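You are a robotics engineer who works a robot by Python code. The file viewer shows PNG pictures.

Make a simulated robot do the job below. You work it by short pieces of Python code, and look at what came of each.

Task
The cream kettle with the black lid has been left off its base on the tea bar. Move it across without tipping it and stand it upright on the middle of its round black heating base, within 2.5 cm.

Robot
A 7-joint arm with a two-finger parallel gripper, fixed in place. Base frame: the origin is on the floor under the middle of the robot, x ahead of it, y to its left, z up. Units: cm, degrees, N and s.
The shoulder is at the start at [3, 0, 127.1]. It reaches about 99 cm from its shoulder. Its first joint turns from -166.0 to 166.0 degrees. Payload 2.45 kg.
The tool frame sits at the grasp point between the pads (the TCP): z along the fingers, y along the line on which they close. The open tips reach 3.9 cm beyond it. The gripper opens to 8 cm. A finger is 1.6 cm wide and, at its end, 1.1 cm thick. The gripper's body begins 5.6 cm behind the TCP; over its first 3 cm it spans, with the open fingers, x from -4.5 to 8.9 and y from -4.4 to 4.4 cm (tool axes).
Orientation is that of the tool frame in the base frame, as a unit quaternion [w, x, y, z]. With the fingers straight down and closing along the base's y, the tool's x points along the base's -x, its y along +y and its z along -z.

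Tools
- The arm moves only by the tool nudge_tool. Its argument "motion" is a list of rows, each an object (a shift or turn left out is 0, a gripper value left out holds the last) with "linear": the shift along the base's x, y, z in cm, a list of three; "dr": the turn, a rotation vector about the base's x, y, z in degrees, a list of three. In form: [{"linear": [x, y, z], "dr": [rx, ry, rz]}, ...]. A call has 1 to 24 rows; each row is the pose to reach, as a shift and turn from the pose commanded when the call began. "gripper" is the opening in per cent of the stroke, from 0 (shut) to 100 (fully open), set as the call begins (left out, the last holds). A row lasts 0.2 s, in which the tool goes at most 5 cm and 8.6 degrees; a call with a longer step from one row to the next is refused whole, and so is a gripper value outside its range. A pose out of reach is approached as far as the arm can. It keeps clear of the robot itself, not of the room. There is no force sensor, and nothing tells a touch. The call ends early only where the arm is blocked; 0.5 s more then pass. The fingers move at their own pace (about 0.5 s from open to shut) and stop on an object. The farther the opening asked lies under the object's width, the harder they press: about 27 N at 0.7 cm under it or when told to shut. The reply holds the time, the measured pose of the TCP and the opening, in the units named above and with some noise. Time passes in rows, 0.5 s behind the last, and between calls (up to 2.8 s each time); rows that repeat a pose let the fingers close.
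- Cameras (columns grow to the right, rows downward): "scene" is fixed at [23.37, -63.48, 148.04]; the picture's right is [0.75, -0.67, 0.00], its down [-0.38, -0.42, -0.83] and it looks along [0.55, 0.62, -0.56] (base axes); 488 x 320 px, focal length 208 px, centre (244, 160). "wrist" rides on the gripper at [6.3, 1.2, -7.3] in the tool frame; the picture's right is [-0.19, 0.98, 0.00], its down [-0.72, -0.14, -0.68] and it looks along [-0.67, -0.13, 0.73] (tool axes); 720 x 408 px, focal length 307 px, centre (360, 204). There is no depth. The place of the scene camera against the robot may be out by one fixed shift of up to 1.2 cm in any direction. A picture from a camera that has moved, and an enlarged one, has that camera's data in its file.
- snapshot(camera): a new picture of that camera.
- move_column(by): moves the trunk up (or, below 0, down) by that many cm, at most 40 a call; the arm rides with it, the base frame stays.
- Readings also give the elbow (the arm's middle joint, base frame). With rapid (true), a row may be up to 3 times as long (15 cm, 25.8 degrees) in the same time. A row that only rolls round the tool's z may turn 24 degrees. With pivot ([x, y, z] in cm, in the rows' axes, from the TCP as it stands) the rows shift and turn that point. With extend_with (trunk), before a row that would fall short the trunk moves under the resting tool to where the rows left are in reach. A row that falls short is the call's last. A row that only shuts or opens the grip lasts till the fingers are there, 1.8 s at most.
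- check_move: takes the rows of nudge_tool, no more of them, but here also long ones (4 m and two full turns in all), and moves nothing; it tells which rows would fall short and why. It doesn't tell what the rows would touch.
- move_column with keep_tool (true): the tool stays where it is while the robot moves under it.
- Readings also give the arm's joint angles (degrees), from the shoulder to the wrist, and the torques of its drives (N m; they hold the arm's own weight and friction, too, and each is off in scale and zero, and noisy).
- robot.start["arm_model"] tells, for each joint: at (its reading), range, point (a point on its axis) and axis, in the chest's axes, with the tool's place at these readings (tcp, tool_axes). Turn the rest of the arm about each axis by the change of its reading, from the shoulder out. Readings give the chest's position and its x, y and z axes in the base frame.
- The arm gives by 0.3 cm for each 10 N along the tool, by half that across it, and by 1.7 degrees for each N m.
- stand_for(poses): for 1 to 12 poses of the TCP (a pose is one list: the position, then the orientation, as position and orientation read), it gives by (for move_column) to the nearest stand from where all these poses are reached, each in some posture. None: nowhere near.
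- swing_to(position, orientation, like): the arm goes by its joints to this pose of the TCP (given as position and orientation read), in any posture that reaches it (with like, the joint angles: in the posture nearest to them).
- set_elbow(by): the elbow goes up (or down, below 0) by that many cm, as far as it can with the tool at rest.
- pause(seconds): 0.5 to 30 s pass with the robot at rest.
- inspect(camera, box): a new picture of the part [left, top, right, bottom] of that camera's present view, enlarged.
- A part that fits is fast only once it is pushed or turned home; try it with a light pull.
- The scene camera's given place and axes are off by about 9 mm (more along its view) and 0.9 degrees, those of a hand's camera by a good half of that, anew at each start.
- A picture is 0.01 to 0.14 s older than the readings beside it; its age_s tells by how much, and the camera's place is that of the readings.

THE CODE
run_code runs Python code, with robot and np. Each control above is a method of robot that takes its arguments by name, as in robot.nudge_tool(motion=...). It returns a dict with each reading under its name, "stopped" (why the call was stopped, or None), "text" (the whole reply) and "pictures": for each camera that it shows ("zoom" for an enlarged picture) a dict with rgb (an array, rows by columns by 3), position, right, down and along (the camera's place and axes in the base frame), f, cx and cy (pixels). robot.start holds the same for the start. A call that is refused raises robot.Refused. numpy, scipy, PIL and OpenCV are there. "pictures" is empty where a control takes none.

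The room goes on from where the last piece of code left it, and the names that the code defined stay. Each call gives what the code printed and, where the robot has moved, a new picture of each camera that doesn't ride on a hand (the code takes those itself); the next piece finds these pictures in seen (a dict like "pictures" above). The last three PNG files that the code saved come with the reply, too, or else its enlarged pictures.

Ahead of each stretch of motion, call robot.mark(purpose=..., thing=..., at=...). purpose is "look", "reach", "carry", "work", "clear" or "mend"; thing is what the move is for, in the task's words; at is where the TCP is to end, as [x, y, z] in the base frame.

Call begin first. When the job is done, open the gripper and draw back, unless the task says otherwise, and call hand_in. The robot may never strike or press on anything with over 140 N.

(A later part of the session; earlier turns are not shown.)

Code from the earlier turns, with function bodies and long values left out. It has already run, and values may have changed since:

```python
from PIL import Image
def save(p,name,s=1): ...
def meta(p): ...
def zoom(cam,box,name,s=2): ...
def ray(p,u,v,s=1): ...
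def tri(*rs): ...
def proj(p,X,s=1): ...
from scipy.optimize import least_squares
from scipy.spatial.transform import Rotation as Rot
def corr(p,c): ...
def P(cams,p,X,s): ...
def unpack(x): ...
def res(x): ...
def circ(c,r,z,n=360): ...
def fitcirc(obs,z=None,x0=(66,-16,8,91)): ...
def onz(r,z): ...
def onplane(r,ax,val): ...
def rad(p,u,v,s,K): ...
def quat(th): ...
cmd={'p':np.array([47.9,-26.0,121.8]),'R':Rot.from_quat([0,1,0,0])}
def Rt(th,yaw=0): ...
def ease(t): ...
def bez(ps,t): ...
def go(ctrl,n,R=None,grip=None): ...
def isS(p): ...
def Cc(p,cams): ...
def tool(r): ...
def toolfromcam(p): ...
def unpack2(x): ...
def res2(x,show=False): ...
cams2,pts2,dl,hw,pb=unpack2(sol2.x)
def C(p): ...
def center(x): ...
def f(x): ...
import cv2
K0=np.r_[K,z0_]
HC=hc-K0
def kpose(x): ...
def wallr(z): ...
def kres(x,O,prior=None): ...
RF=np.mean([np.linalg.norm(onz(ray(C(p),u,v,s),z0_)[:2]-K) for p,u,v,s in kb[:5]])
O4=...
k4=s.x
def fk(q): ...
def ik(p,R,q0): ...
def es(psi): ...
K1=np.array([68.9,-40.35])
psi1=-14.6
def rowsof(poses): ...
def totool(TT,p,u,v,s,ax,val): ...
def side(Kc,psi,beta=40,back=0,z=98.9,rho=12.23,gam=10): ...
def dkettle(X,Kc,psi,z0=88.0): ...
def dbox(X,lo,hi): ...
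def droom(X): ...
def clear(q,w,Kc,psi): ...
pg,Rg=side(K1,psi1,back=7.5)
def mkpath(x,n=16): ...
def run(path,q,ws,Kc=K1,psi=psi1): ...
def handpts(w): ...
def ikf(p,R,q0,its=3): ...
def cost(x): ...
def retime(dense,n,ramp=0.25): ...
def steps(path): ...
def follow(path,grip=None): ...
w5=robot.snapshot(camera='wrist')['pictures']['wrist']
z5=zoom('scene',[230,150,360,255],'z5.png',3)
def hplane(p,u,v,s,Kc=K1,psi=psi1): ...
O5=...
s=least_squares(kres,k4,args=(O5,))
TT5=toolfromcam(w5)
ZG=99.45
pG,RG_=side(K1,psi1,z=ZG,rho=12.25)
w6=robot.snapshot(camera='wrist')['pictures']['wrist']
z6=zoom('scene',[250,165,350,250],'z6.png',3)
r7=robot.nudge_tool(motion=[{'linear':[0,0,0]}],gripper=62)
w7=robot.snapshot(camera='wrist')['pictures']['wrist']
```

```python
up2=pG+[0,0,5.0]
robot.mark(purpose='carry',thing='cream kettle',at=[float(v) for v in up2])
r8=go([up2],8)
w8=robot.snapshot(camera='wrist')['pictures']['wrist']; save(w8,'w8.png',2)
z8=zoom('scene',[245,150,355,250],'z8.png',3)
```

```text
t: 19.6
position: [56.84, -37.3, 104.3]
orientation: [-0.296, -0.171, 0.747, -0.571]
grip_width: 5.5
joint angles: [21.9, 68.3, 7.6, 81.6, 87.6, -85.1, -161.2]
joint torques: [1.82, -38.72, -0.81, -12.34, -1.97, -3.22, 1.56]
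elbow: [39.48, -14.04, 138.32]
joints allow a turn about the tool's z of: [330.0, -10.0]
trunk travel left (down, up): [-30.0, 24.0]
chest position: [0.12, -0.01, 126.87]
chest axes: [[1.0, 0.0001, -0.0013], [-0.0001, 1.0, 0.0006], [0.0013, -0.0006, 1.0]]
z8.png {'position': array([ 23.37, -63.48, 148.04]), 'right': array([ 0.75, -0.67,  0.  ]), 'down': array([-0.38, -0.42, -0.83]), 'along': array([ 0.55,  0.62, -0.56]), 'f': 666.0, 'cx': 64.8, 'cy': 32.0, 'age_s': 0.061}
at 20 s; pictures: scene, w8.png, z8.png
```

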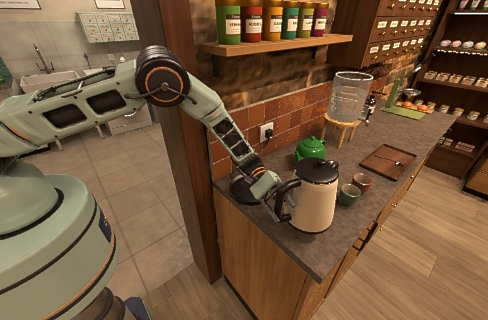

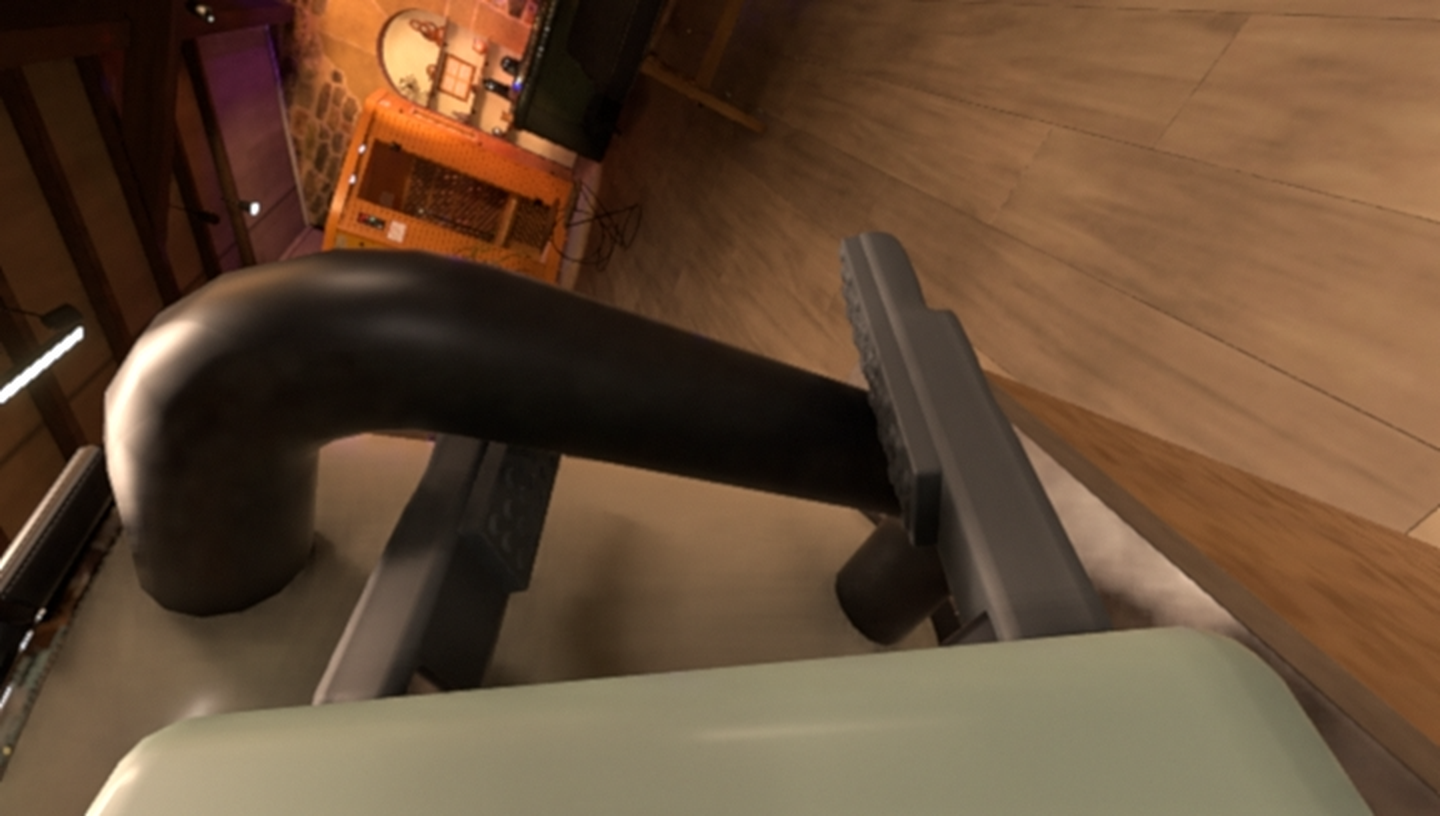

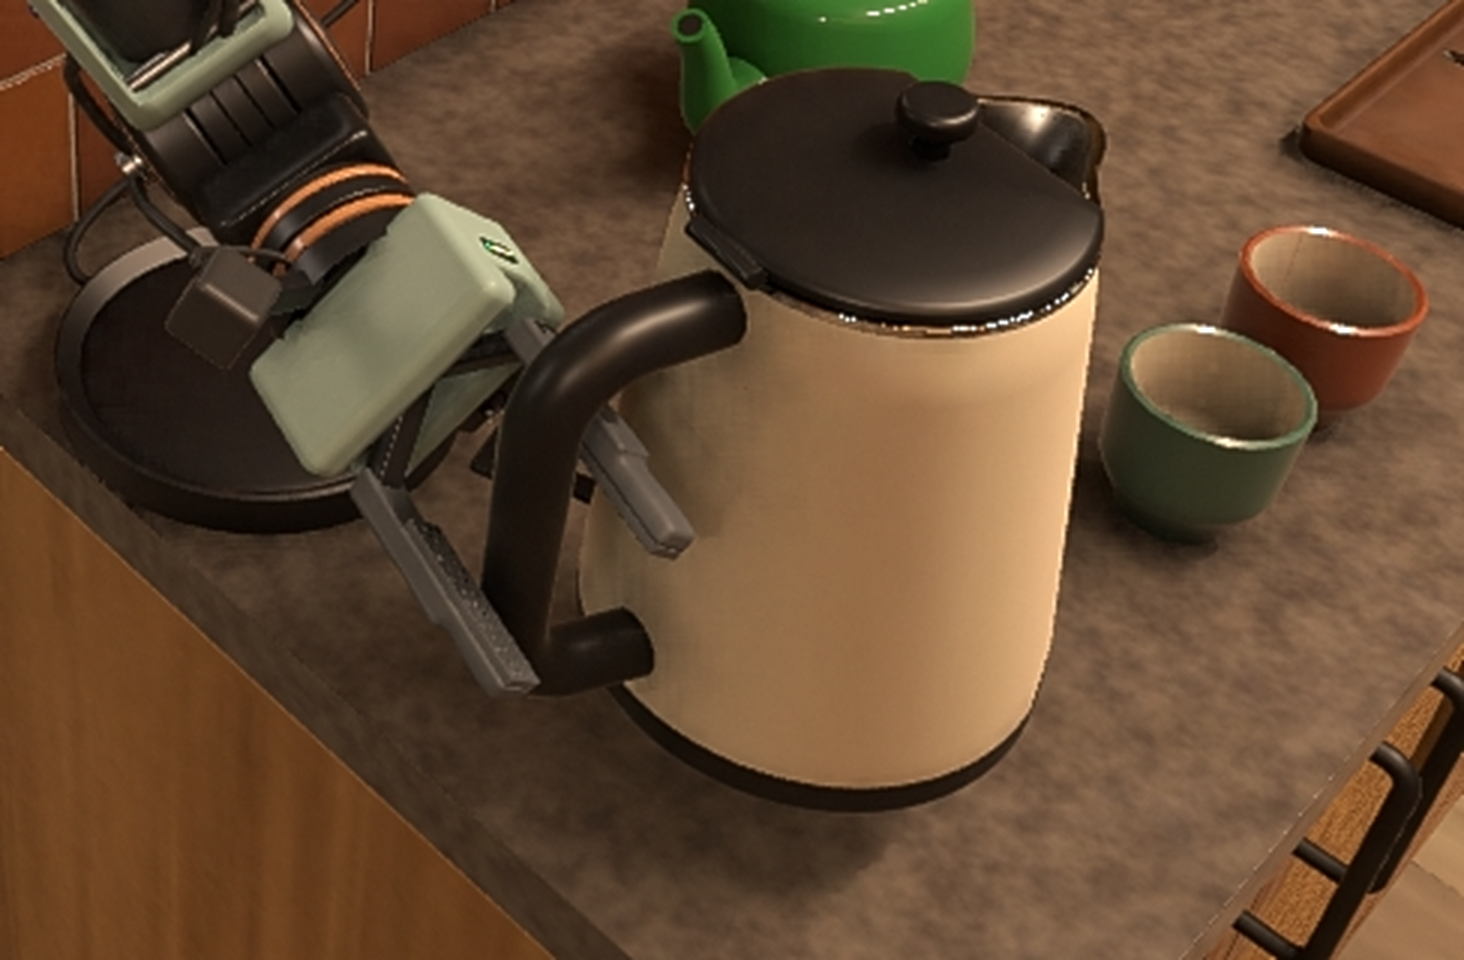

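```python
def darkedge(p,s,pts_):
    return pts_
O8={'handle':[(z8,u,v,3) for u,v in[(650,290),(570,322),(515,385),(497,460),(483,580),(700,355),(620,388),(583,435),(565,510),(548,610)]],
'wall':[(z8,u,v,3) for u,v in[(662,255),(1095,290),(1072,490),(1047,660)]],
'foot':[(z8,u,v,3) for u,v in[(608,690),(670,750),(760,793),(860,810),(950,796),(1015,745)]],
'rim':[(z8,u,v,3) for u,v in[(790,297),(860,323),(930,332),(1000,325),(1065,297)]],
'pts':[('h1',(z8,690,226,3)),('h2',(z8,757,277,3)),('knob',(z8,937,103,3))]}
O8['handle']+=[(w8,u,v,2) for u,v in[(620,306),(830,377),(600,461),(820,503),(400,251),(105,420),(380,431),(318,470)]]
s8=least_squares(kres,[69,-40.4,93,-14.5,0,0],args=(O8,)); print(s8.x,s8.fun)
O6={'handle':[(z6,u,v,3) for u,v in[(640,315),(540,360),(470,440),(450,520),(425,680),(690,396),(600,430),(552,490),(530,580),(507,675)]]+[(w6,u,v,2) for u,v in[(620,314),(830,374),(600,459),(820,493),(400,265),(118,420),(380,436),(320,480)]],
'wall':[(z6,u,v,3) for u,v in[(640,283),(1130,340),(1100,540),(1072,720)]],'foot':[(z6,u,v,3) for u,v in[(568,768),(640,848),(740,895),(860,913),(960,893),(1030,835)]],'rim':[(z6,u,v,3) for u,v in[(800,338),(880,372),(960,381),(1040,374),(1100,350)]],
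'pts':[('h1',(z6,682,245,3)),('h2',(z6,757,307,3)),('knob',(z6,962,117,3))]}
s6=least_squares(kres,k4,args=(O6,)); print(s6.x,s6.fun)
print(s8.x-s6.x, toolfromcam(w8)[0]-toolfromcam(w6)[0])
```

```text
[ 69.39 -40.03  93.42 -14.01  -3.46   0.2 ] [-0.11  0.1   0.03 -0.15  0.05 -0.03 -0.1   0.01 -0.04 -0.31 -0.01  0.17 -0.04 -0.27 -0.01 -0.15 -0.01  0.28 -0.08  0.09  0.02 -0.04  0.07 -0.09
 -0.21 -0.12  0.08  0.12 -0.1   0.01  0.05  0.04  0.02  0.02  0.05  0.07  0.08 -0.17 -0.07  0.03 -0.04  0.  ]
[ 68.86 -40.41  88.11 -14.79  -0.37  -0.13] [-0.07 -0.01  0.01 -0.06  0.12  0.05 -0.04  0.06  0.02 -0.23 -0.08  0.06 -0.   -0.21 -0.04 -0.05  0.02  0.2   0.02  0.06  0.    0.06  0.02  0.08
 -0.12 -0.14  0.    0.13 -0.08  0.09  0.02  0.04  0.08  0.08  0.04  0.1   0.13 -0.2  -0.05  0.13 -0.1   0.05]
[ 0.53  0.38  5.32  0.78 -3.09  0.33] [-0.06 -0.01  4.73]
at 20 s; pictures: none, as the robot has not moved
```

```python
kx=s8.x-np.array([0,0,0.11,0,-0.37,-0.13])
tk8,Rk8=kpose(kx); Rrel=Rot.from_matrix(Rk8).inv()*cmd['R']; prel=Rk8.T@(cmd['p']-tk8)
def toolfor(x):
    t,R=kpose(x); return t+R@prel, Rot.from_matrix(R)*Rrel
B=np.array([67.05,-14.25]); PSI=55
n=19; path9=[]
for i in range(1,n+1):
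    t=ease(i/n); x=kx.copy()
    x[:2]=kx[:2]+(B-kx[:2])*t; x[3]=kx[3]+(PSI-kx[3])*t
    x[2]=bez([[kx[2]],[94.5],[95.0],[91.3]],t)[0]; x[4:]=kx[4:]*(1-ease(min(1,i/8)))
    path9.append(toolfor(x))
print(steps(path9).round(1)); q=r8['joint angles']
for p,R in path9[::3]:
    q=ik(p,R,q); print(q.round(),np.round(clear(q,5.5,K1,psi1)[1:3],1))
ck=robot.check_move(motion=rowsof(path9))['text']; print(ck); assert ck.startswith('every')
robot.mark(purpose='carry',thing='cream kettle',at=[float(v) for v in path9[-1][0]])
r9=follow(path9)
w9=robot.snapshot(camera='wrist')['pictures']['wrist']; save(w9,'w9.png',2)
z9=zoom('scene',[200,115,310,220],'z9.png',3)
```

```text
[[0.1 0.3 0.5 0.6 0.7 0.8 0.8 0.9 0.9 1.  1.1 1.1 1.2 1.2 1.1 1.  0.8 0.5 0.2]
 [0.6 1.6 2.5 3.3 4.  4.5 4.9 5.2 5.4 5.4 5.4 5.2 4.9 4.5 3.9 3.3 2.5 1.6 0.6]]
[  22.   69.    8.   81.   87.  -85. -161.] [10.4  8.2]
[  21.   66.    7.   89.   82.  -82. -159.] [11.1  7.6]
[  19.   61.    5.  100.   71.  -77. -153.] [12.1  6.6]
[  17.   58.    2.  110.   54.  -75. -144.] [12.2  5.8]
[  16.   58.    0.  115.   38.  -75. -137.] [11.2  5.3]
[  15.   60.   -1.  117.   25.  -77. -134.] [10.   4.9]
[  15.   61.   -2.  117.   20.  -77. -133.] [9.3 4.8]
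every row is in reach
t: 24.1
position: [60.24, -24.29, 103.05]
orientation: [-0.058, 0.571, -0.504, 0.646]
grip_width: 5.5
joint angles: [16.4, 60.3, -0.4, 117.2, 19.8, -78.4, -133.9]
joint torques: [1.72, -33.05, 0.85, -8.65, 0.16, -3.96, 1.63]
elbow: [38.84, -10.4, 143.62]
joints allow a turn about the tool's z of: [360.0, -140.0]
trunk travel left (down, up): [-30.0, 24.0]
chest position: [0.07, 0.03, 126.89]
chest axes: [[1.0, 0.0001, -0.0011], [-0.0001, 1.0, 0.0002], [0.0011, -0.0002, 1.0]]
z9.png {'position': array([ 23.37, -63.48, 148.04]), 'right': array([ 0.75, -0.67,  0.  ]), 'down': array([-0.38, -0.42, -0.83]), 'along': array([ 0.55,  0.62, -0.56]), 'f': 634.3, 'cx': 210.5, 'cy': 137.1, 'age_s': 0.105}
at 24 s; pictures: scene, w9.png, z9.png
```

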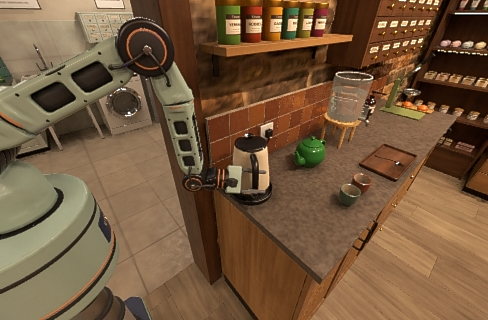

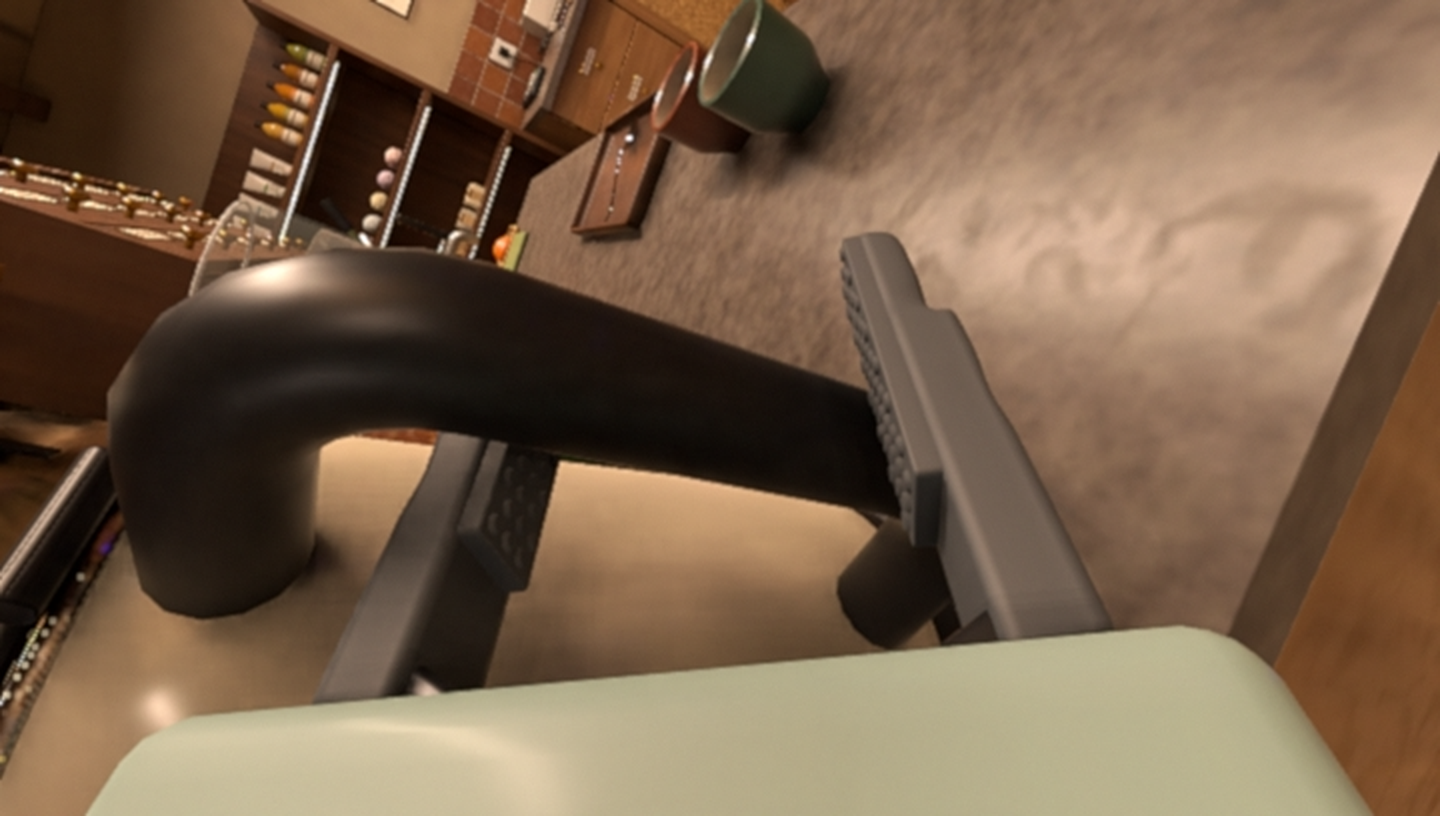

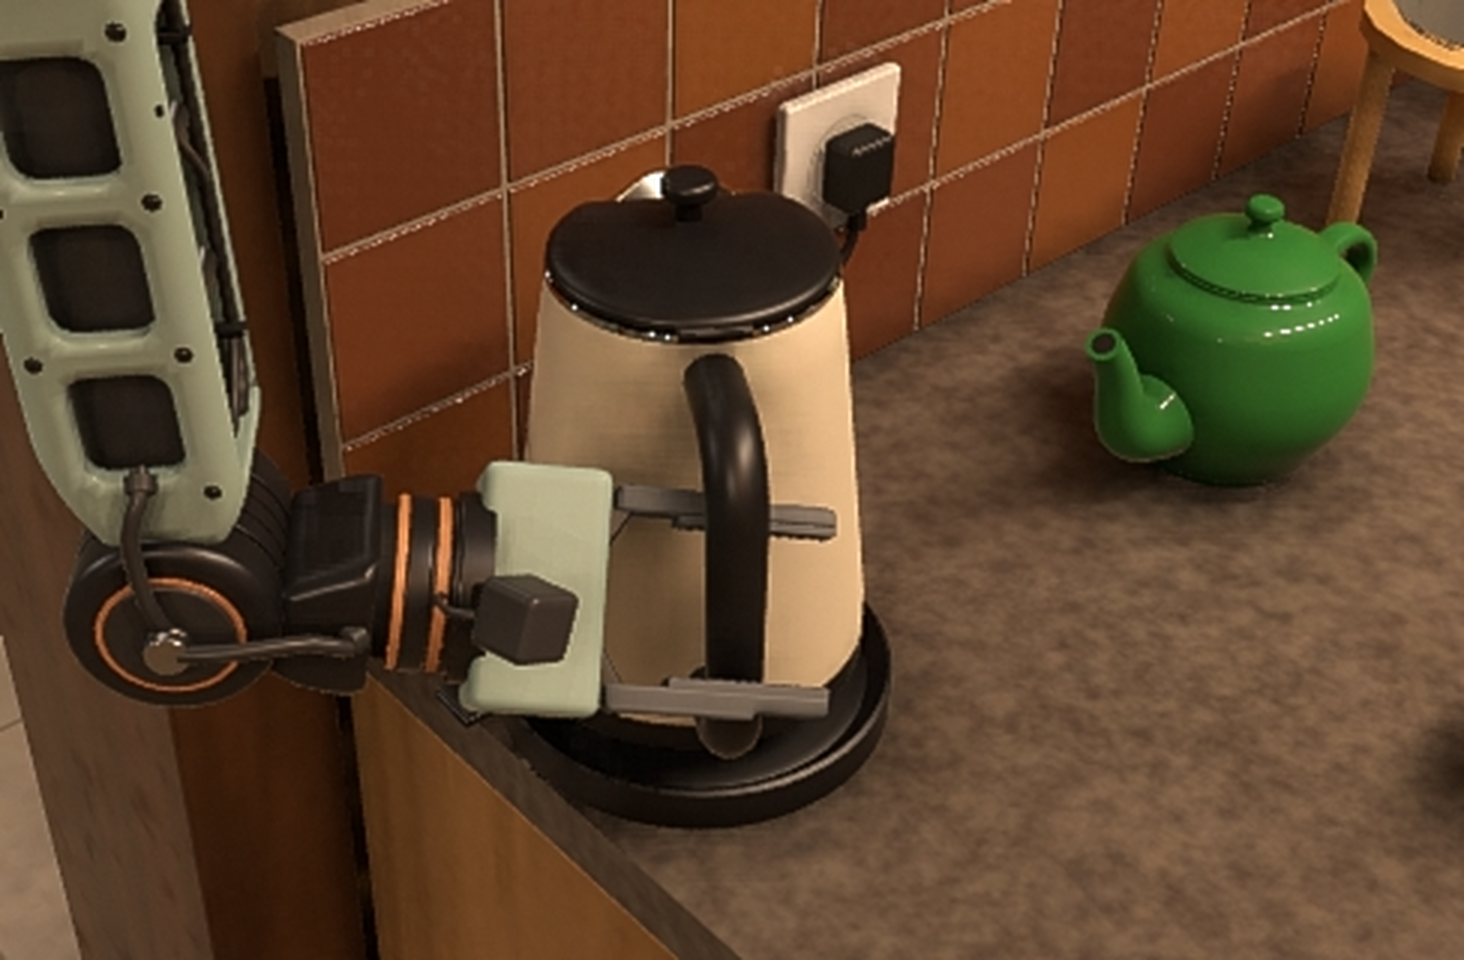

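```python
z9a=zoom('scene',[222,160,284,210],'z9a.png',3)
z9b=zoom('scene',[222,125,284,170],'z9b.png',3)
def overlay(p,x,name,s=3):
    t,R=kpose(x); im=cv2.resize(p['rgb'],None,fx=s,fy=s,interpolation=cv2.INTER_CUBIC).copy()
    for X,col in[(circ([0,0],RF,0,90)@R.T+t,(0,255,0)),(circ([0,0],5.9,19.52,90)@R.T+t,(0,255,0)),(HC[::12]@R.T+t,(0,255,255)),(circ(B,8.93,89.93,90),(255,0,255)),(np.array([pts2['knob']-K0])@R.T+t,(255,255,0))]:
        for u,v in proj(C(p),X,s): cv2.circle(im,(int(u),int(v)),2,col,-1)
    Image.fromarray(im).save(name)
overlay(z9,[B[0],B[1],91.3,PSI,0,0],'ov.png'); print(cmd['p'],toolfromcam(w9)[0])
```

```text
z9a.png {'position': array([ 23.37, -63.48, 148.04]), 'right': array([ 0.75, -0.67,  0.  ]), 'down': array([-0.38, -0.42, -0.83]), 'along': array([ 0.55,  0.62, -0.56]), 'f': 1332.1, 'cx': 186.4, 'cy': 0.0, 'age_s': 0.105}
z9b.png {'position': array([ 23.37, -63.48, 148.04]), 'right': array([ 0.75, -0.67,  0.  ]), 'down': array([-0.38, -0.42, -0.83]), 'along': array([ 0.55,  0.62, -0.56]), 'f': 1480.1, 'cx': 180.0, 'cy': 248.9, 'age_s': 0.105}
[ 60.34 -24.24 103.1 ] [ 60.31 -24.32 102.96]
at 24 s; pictures: z9a.png, z9b.png, ov.png
```

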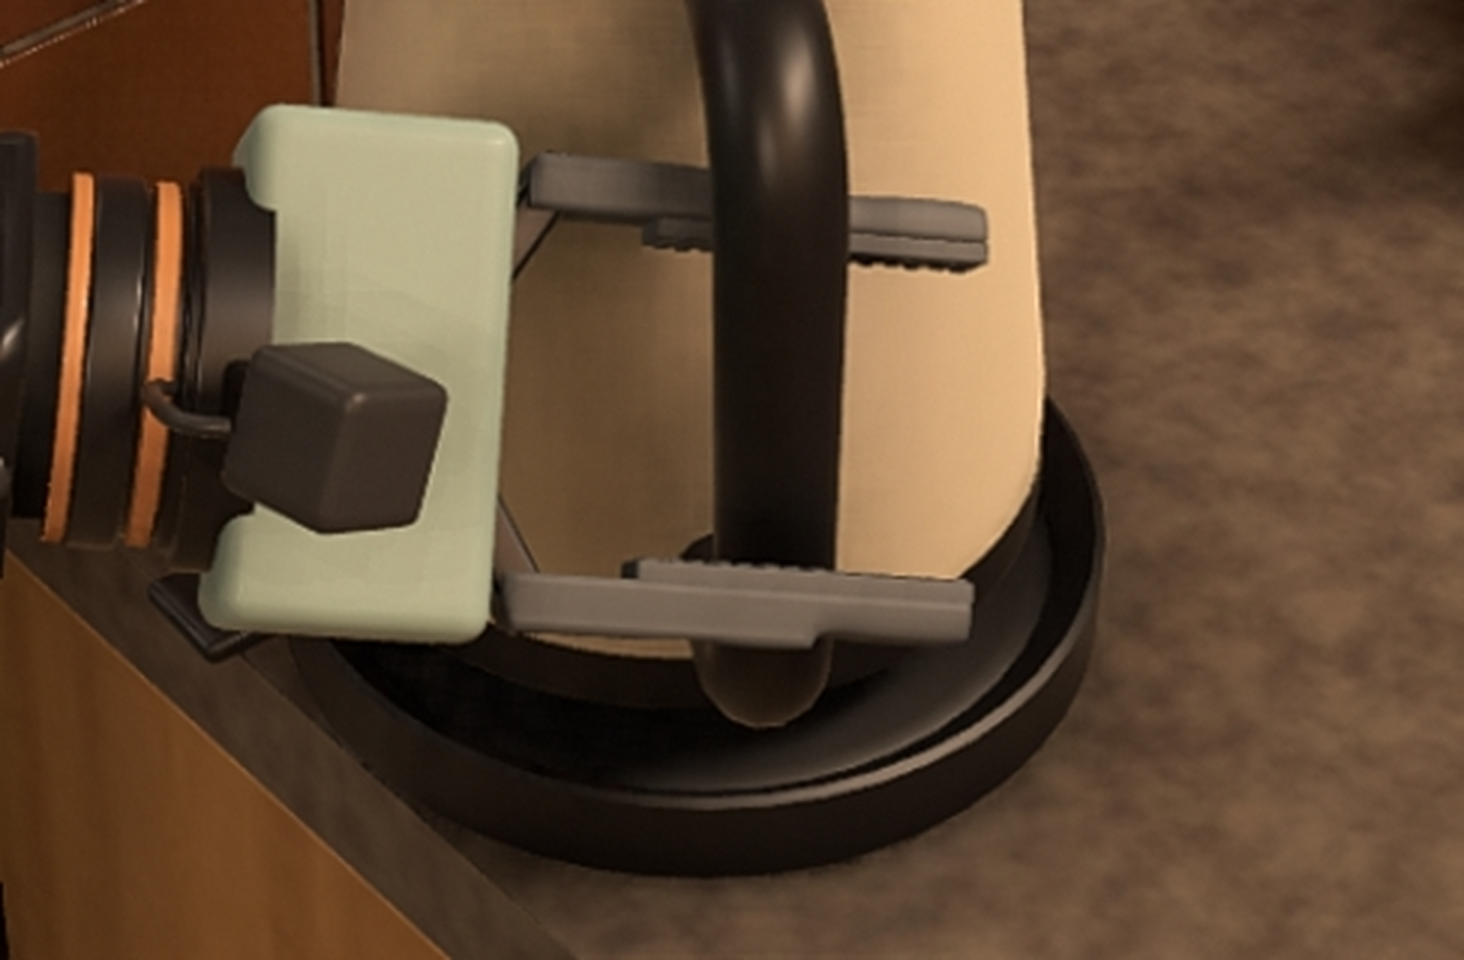

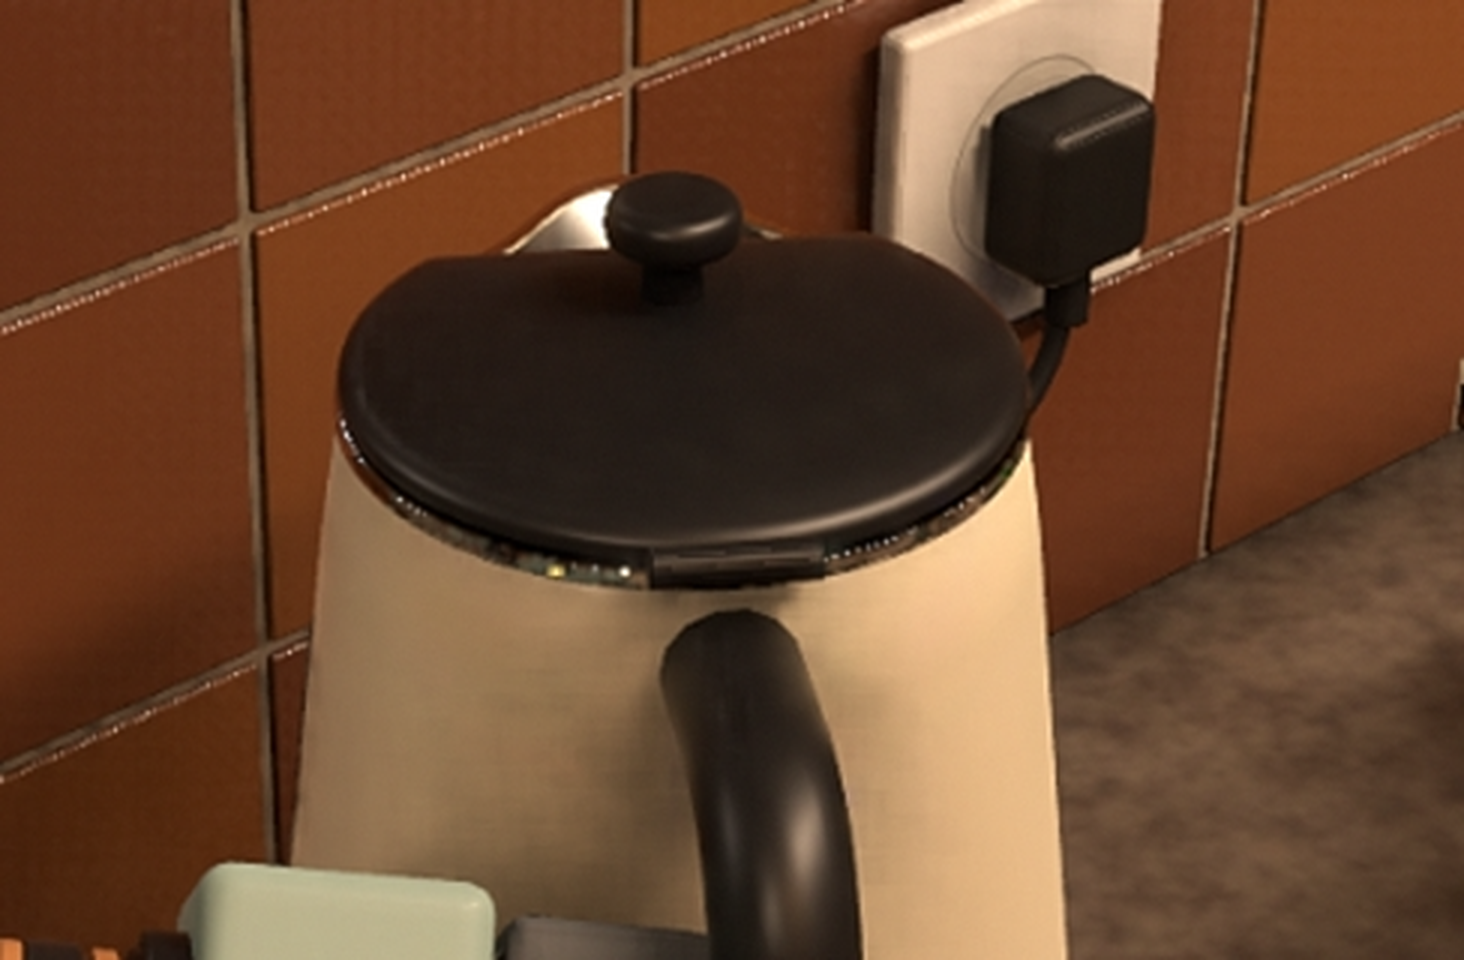

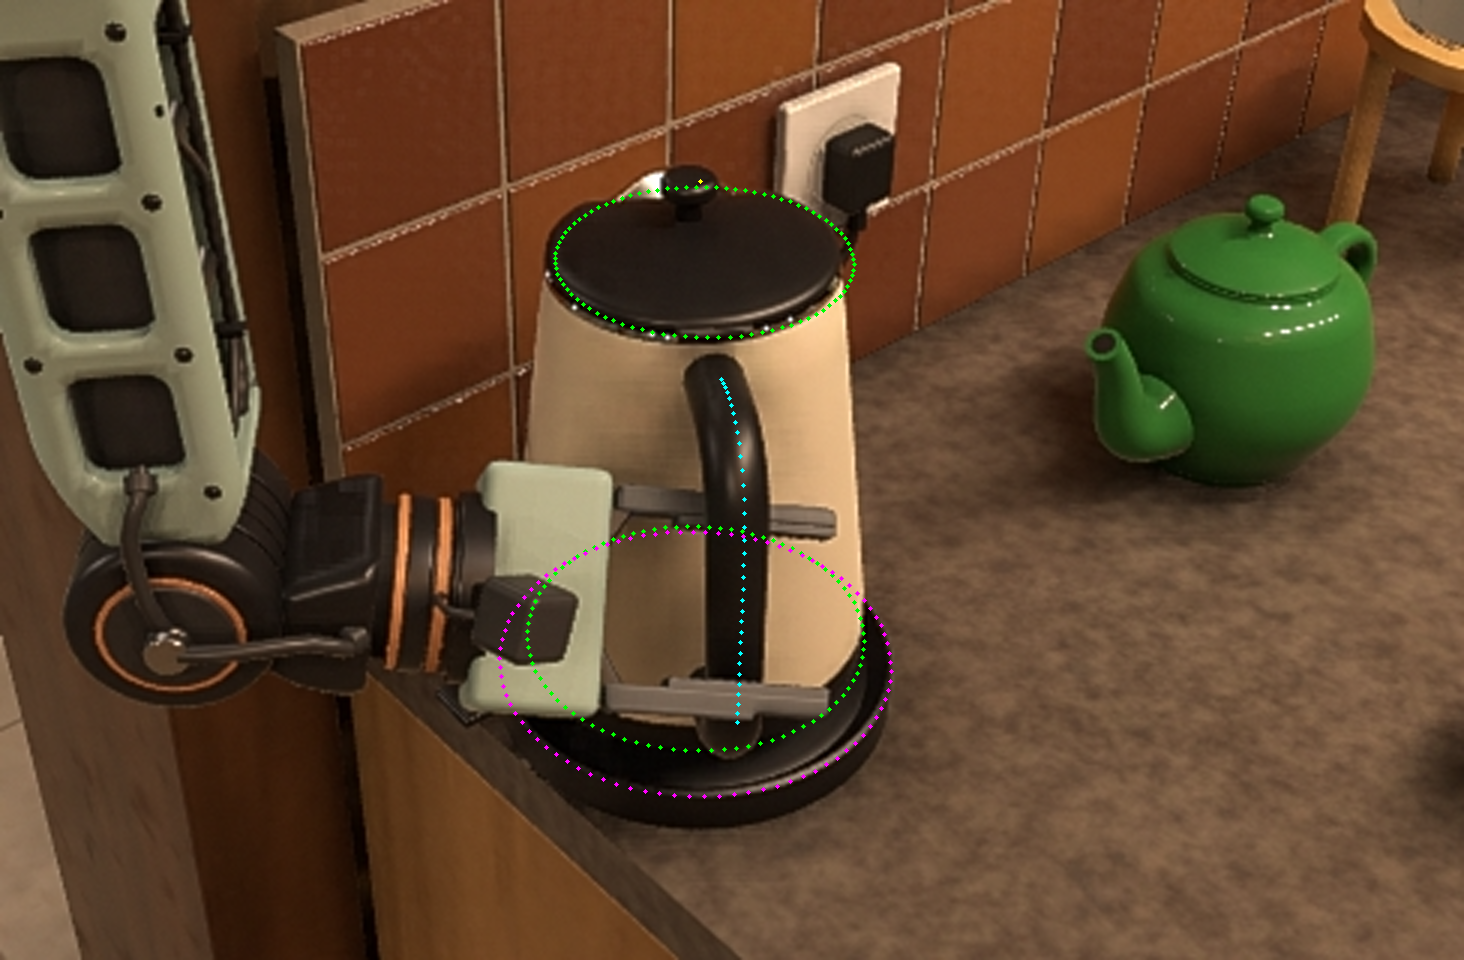

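```python
O9={'handle':[(z9a,u,v,3) for u,v in[(688,10),(712,200),(715,450),(828,10),(848,200),(840,450)]]+[(w9,u,v,2) for u,v in[(620,306),(830,377),(600,461),(820,503),(400,251),(108,420),(380,431),(318,470)]],
'wall':[(z9a,u,v,3) for u,v in[(345,10),(1021,10),(1035,230),(1044,360)]]+[(z9b,u,v,3) for u,v in[(325,500),(300,790),(1037,500),(1058,790)]],
'foot':[(z9a,u,v,3) for u,v in[(480,668),(580,699),(670,710),(880,672),(980,600)]],
'rim':[(z9b,u,v,3) for u,v in[(400,503),(480,550),(560,570),(630,576),(900,545),(980,495)]],
'pts':[('h1',(z9b,652,566,3)),('h2',(z9b,824,558,3)),('knob',(z9b,675,203,3))]}
s9=least_squares(kres,[67,-14.3,91.3,55,0,0],args=(O9,)); print(s9.x,s9.fun)
d=np.array([0.28,-0.25,-2.1]); dn=cmd['p']+d
robot.mark(purpose='carry',thing='cream kettle',at=[float(v) for v in dn])
assert np.linalg.norm(s9.x[:2]+d[:2]-B)<0.4 and abs(s9.x[2]-91.3)<0.4
r10=go([cmd['p']+[d[0],d[1],-0.7],dn],6)
w10=robot.snapshot(camera='wrist')['pictures']['wrist']; save(w10,'w10.png',2)
z10=zoom('scene',[222,160,284,210],'z10.png',3)
```

```text
[ 66.89 -13.94  91.31  56.24  -0.54  -0.49] [ 0.02  0.08  0.03  0.04 -0.07 -0.12 -0.05  0.14 -0.02 -0.27 -0.02 -0.13 -0.03  0.18 -0.02 -0.07  0.   -0.05  0.09 -0.03  0.07 -0.01  0.01 -0.04
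 -0.02  0.03 -0.01 -0.02  0.1   0.05 -0.06  0.05 -0.04 -0.04 -0.14 -0.04 -0.04 -0.13 -0.02 -0.06 -0.14 -0.07]
t: 26.1
position: [60.59, -24.62, 101.33]
orientation: [-0.062, 0.57, -0.509, 0.642]
grip_width: 5.5
joint angles: [16.5, 63.2, -0.7, 114.7, 19.4, -78.2, -132.7]
joint torques: [-0.2, -25.55, 2.69, -4.94, -0.26, -1.47, 1.16]
elbow: [39.64, -10.7, 141.96]
joints allow a turn about the tool's z of: [360.0, -140.0]
trunk travel left (down, up): [-30.1, 23.9]
chest position: [0.05, -0.11, 127.15]
chest axes: [[1.0, 0.0001, -0.0004], [-0.0001, 1.0, 0.0002], [0.0004, -0.0002, 1.0]]
z10.png {'position': array([ 23.37, -63.48, 148.04]), 'right': array([ 0.75, -0.67,  0.  ]), 'down': array([-0.38, -0.42, -0.83]), 'along': array([ 0.55,  0.62, -0.56]), 'f': 1332.1, 'cx': 186.4, 'cy': 0.0, 'age_s': 0.11}
at 26 s; pictures: scene, w10.png, z10.png
```

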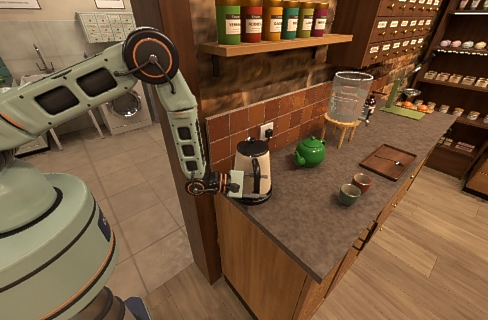

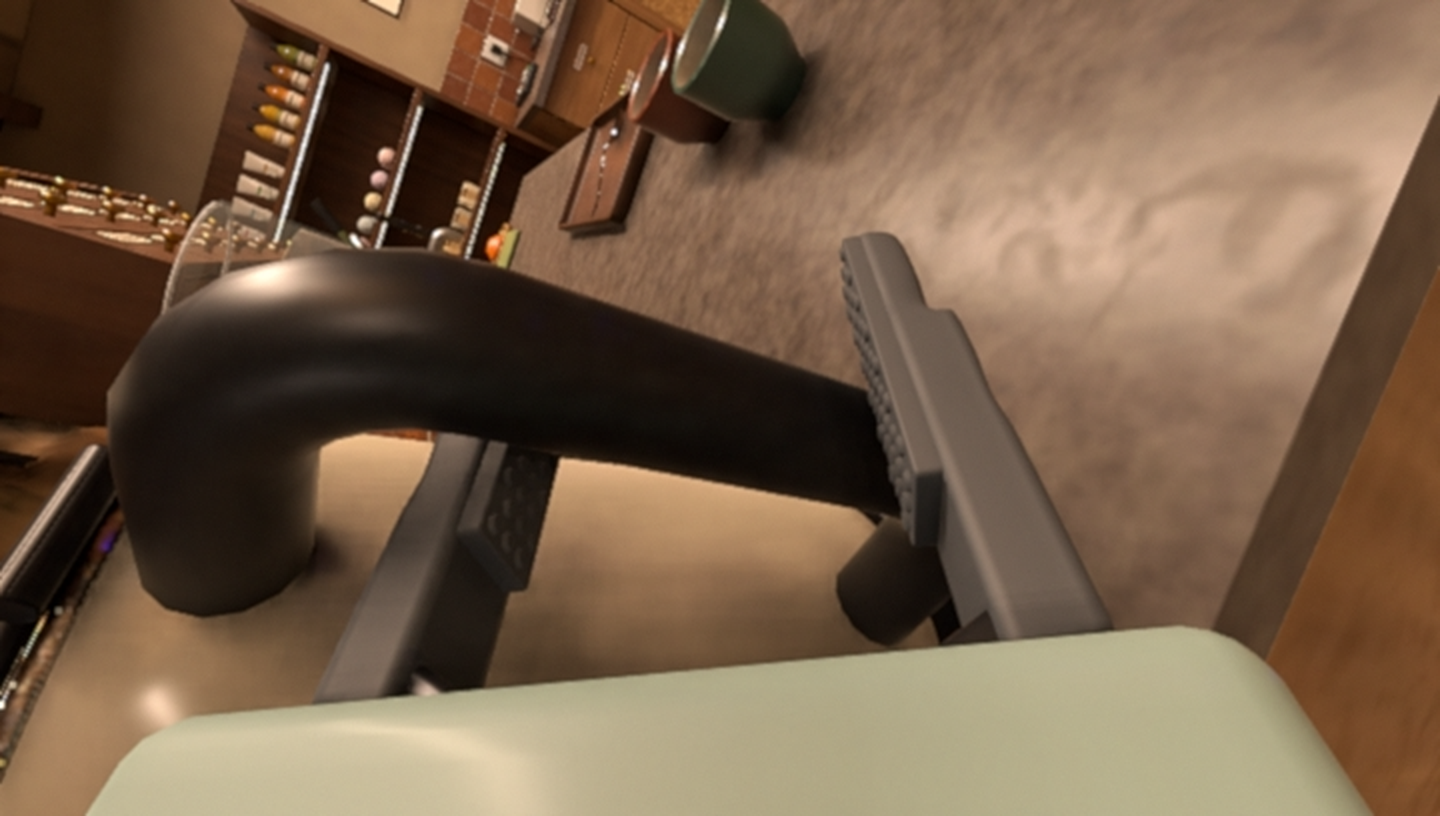

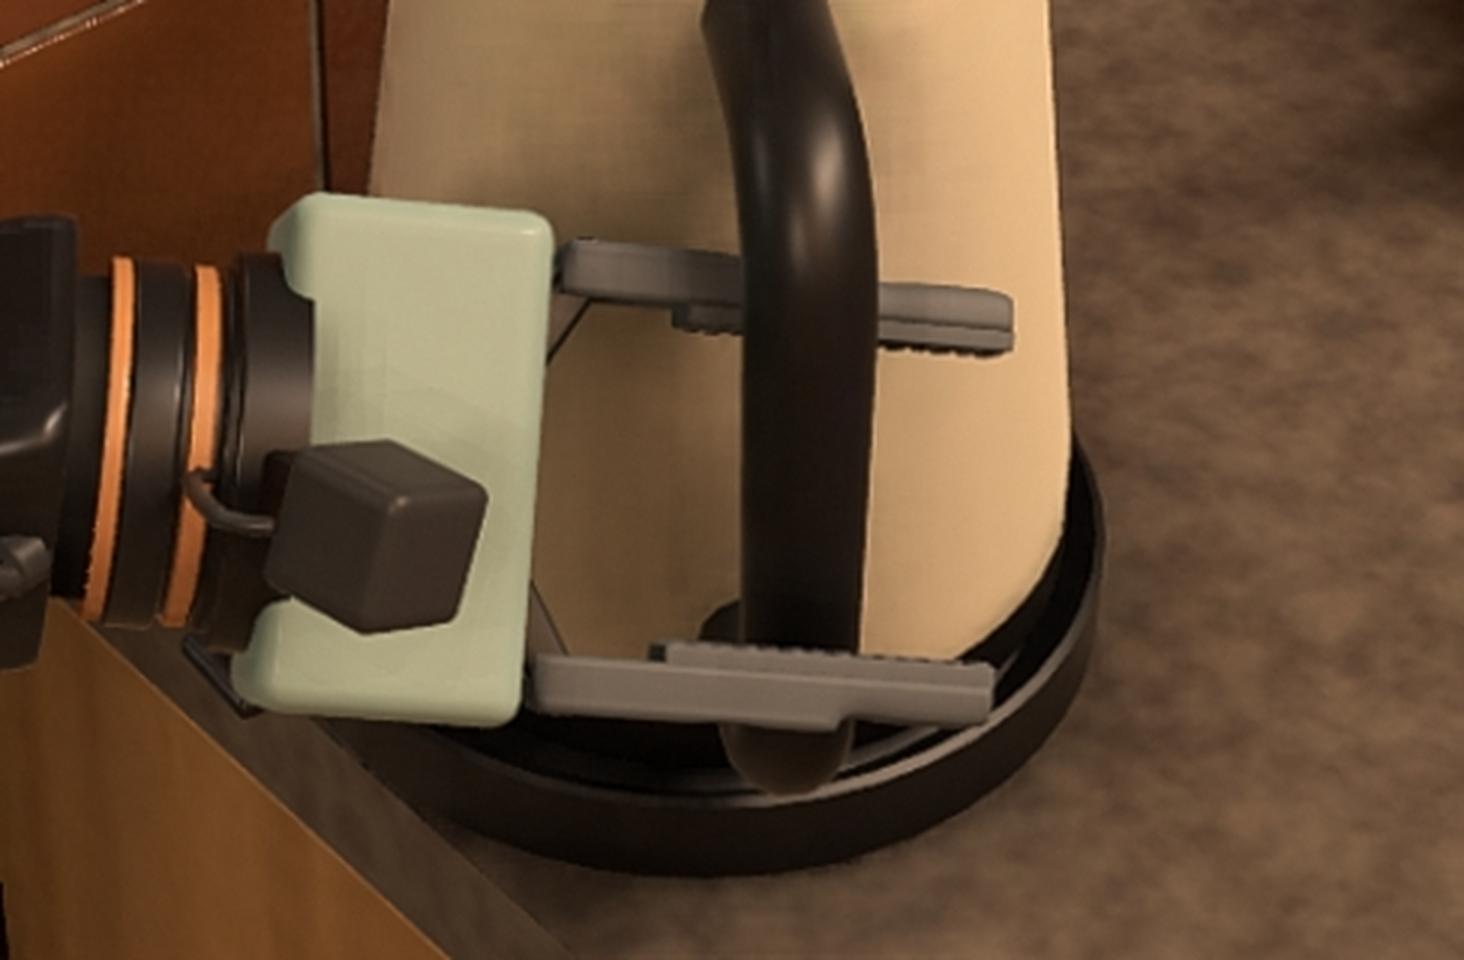

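```python
zt=cmd['R'].as_matrix()[:,2]; e_,s_=es(PSI)
ctrl=[cmd['p']-7*zt,cmd['p']-10*zt+0.3*e_,cmd['p']-14*zt+3.5*e_+[0,0,2]]
pth=[(bez([cmd['p']]+ctrl,ease(i/10)),cmd['R']) for i in range(1,11)]
q=r10['joint angles']; cl=[]
for p,R in pth:
    q=ik(p,R,q); t,Rm,_,_=fk(q); cl.append(np.r_[dkettle(p+handpts(8)@R.as_matrix().T,np.array([67.15,-14.2]),55.5,89.55).min(),clear(q,8,B,PSI)[1:3]])
cl=np.array(cl); print(cl.T,q); ck=robot.check_move(motion=rowsof(pth))['text']; print(ck)
assert ck.startswith('every') and cl[:,0].min()>0.3 and cl[:,1:].min()>2.5
robot.mark(purpose='clear',thing='cream kettle',at=[float(v) for v in ctrl[-1]])
r11=robot.nudge_tool(motion=[{'linear':[0,0,0]}],gripper=100); print(r11['grip_width'])
assert r11['grip_width']>7.8
r12=follow(pth)
w12=robot.snapshot(camera='wrist')['pictures']['wrist']; save(w12,'w12.png',2)
z12=zoom('scene',[210,128,295,212],'z12.png',3)
z13=zoom('scene',[240,130,430,290],'z13.png',3)
```

```text
[[ 0.6   0.6   0.75  0.76  1.94  3.53  5.08  6.48  7.39  7.76]
 [ 6.24  6.49  6.84  7.42  8.44  9.23  9.91 10.84 11.4  11.63]
 [ 5.15  4.91  4.6   4.31  4.13  4.1   4.23  4.47  4.7   4.8 ]] [  14.9    57.41    0.22  139.49   21.2   -96.19 -127.19]
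every row is in reach
7.97
t: 29.5
position: [47.66, -19.06, 105.34]
orientation: [-0.059, 0.571, -0.508, 0.642]
grip_width: 7.97
joint angles: [14.9, 57.3, 0.6, 139.3, 21.7, -96.0, -127.4]
joint torques: [1.3, -19.93, 0.6, -1.62, 0.21, -1.45, -0.05]
elbow: [37.98, -9.32, 145.69]
joints allow a turn about the tool's z of: [360.0, -140.0]
trunk travel left (down, up): [-30.1, 23.9]
chest position: [0.03, -0.12, 127.17]
chest axes: [[1.0, 0.0001, -0.0002], [-0.0001, 1.0, 0.0003], [0.0002, -0.0003, 1.0]]
z12.png {'position': array([ 23.37, -63.48, 148.04]), 'right': array([ 0.75, -0.67,  0.  ]), 'down': array([-0.38, -0.42, -0.83]), 'along': array([ 0.55,  0.62, -0.56]), 'f': 792.9, 'cx': 211.6, 'cy': 121.9, 'age_s': 0.051}
z13.png {'position': array([ 23.37, -63.48, 148.04]), 'right': array([ 0.75, -0.67,  0.  ]), 'down': array([-0.38, -0.42, -0.83]), 'along': array([ 0.55,  0.62, -0.56]), 'f': 416.3, 'cx': 62.0, 'cy': 60.0, 'age_s': 0.051}
at 29 s; pictures: scene, w12.png, z12.png, z13.png
```

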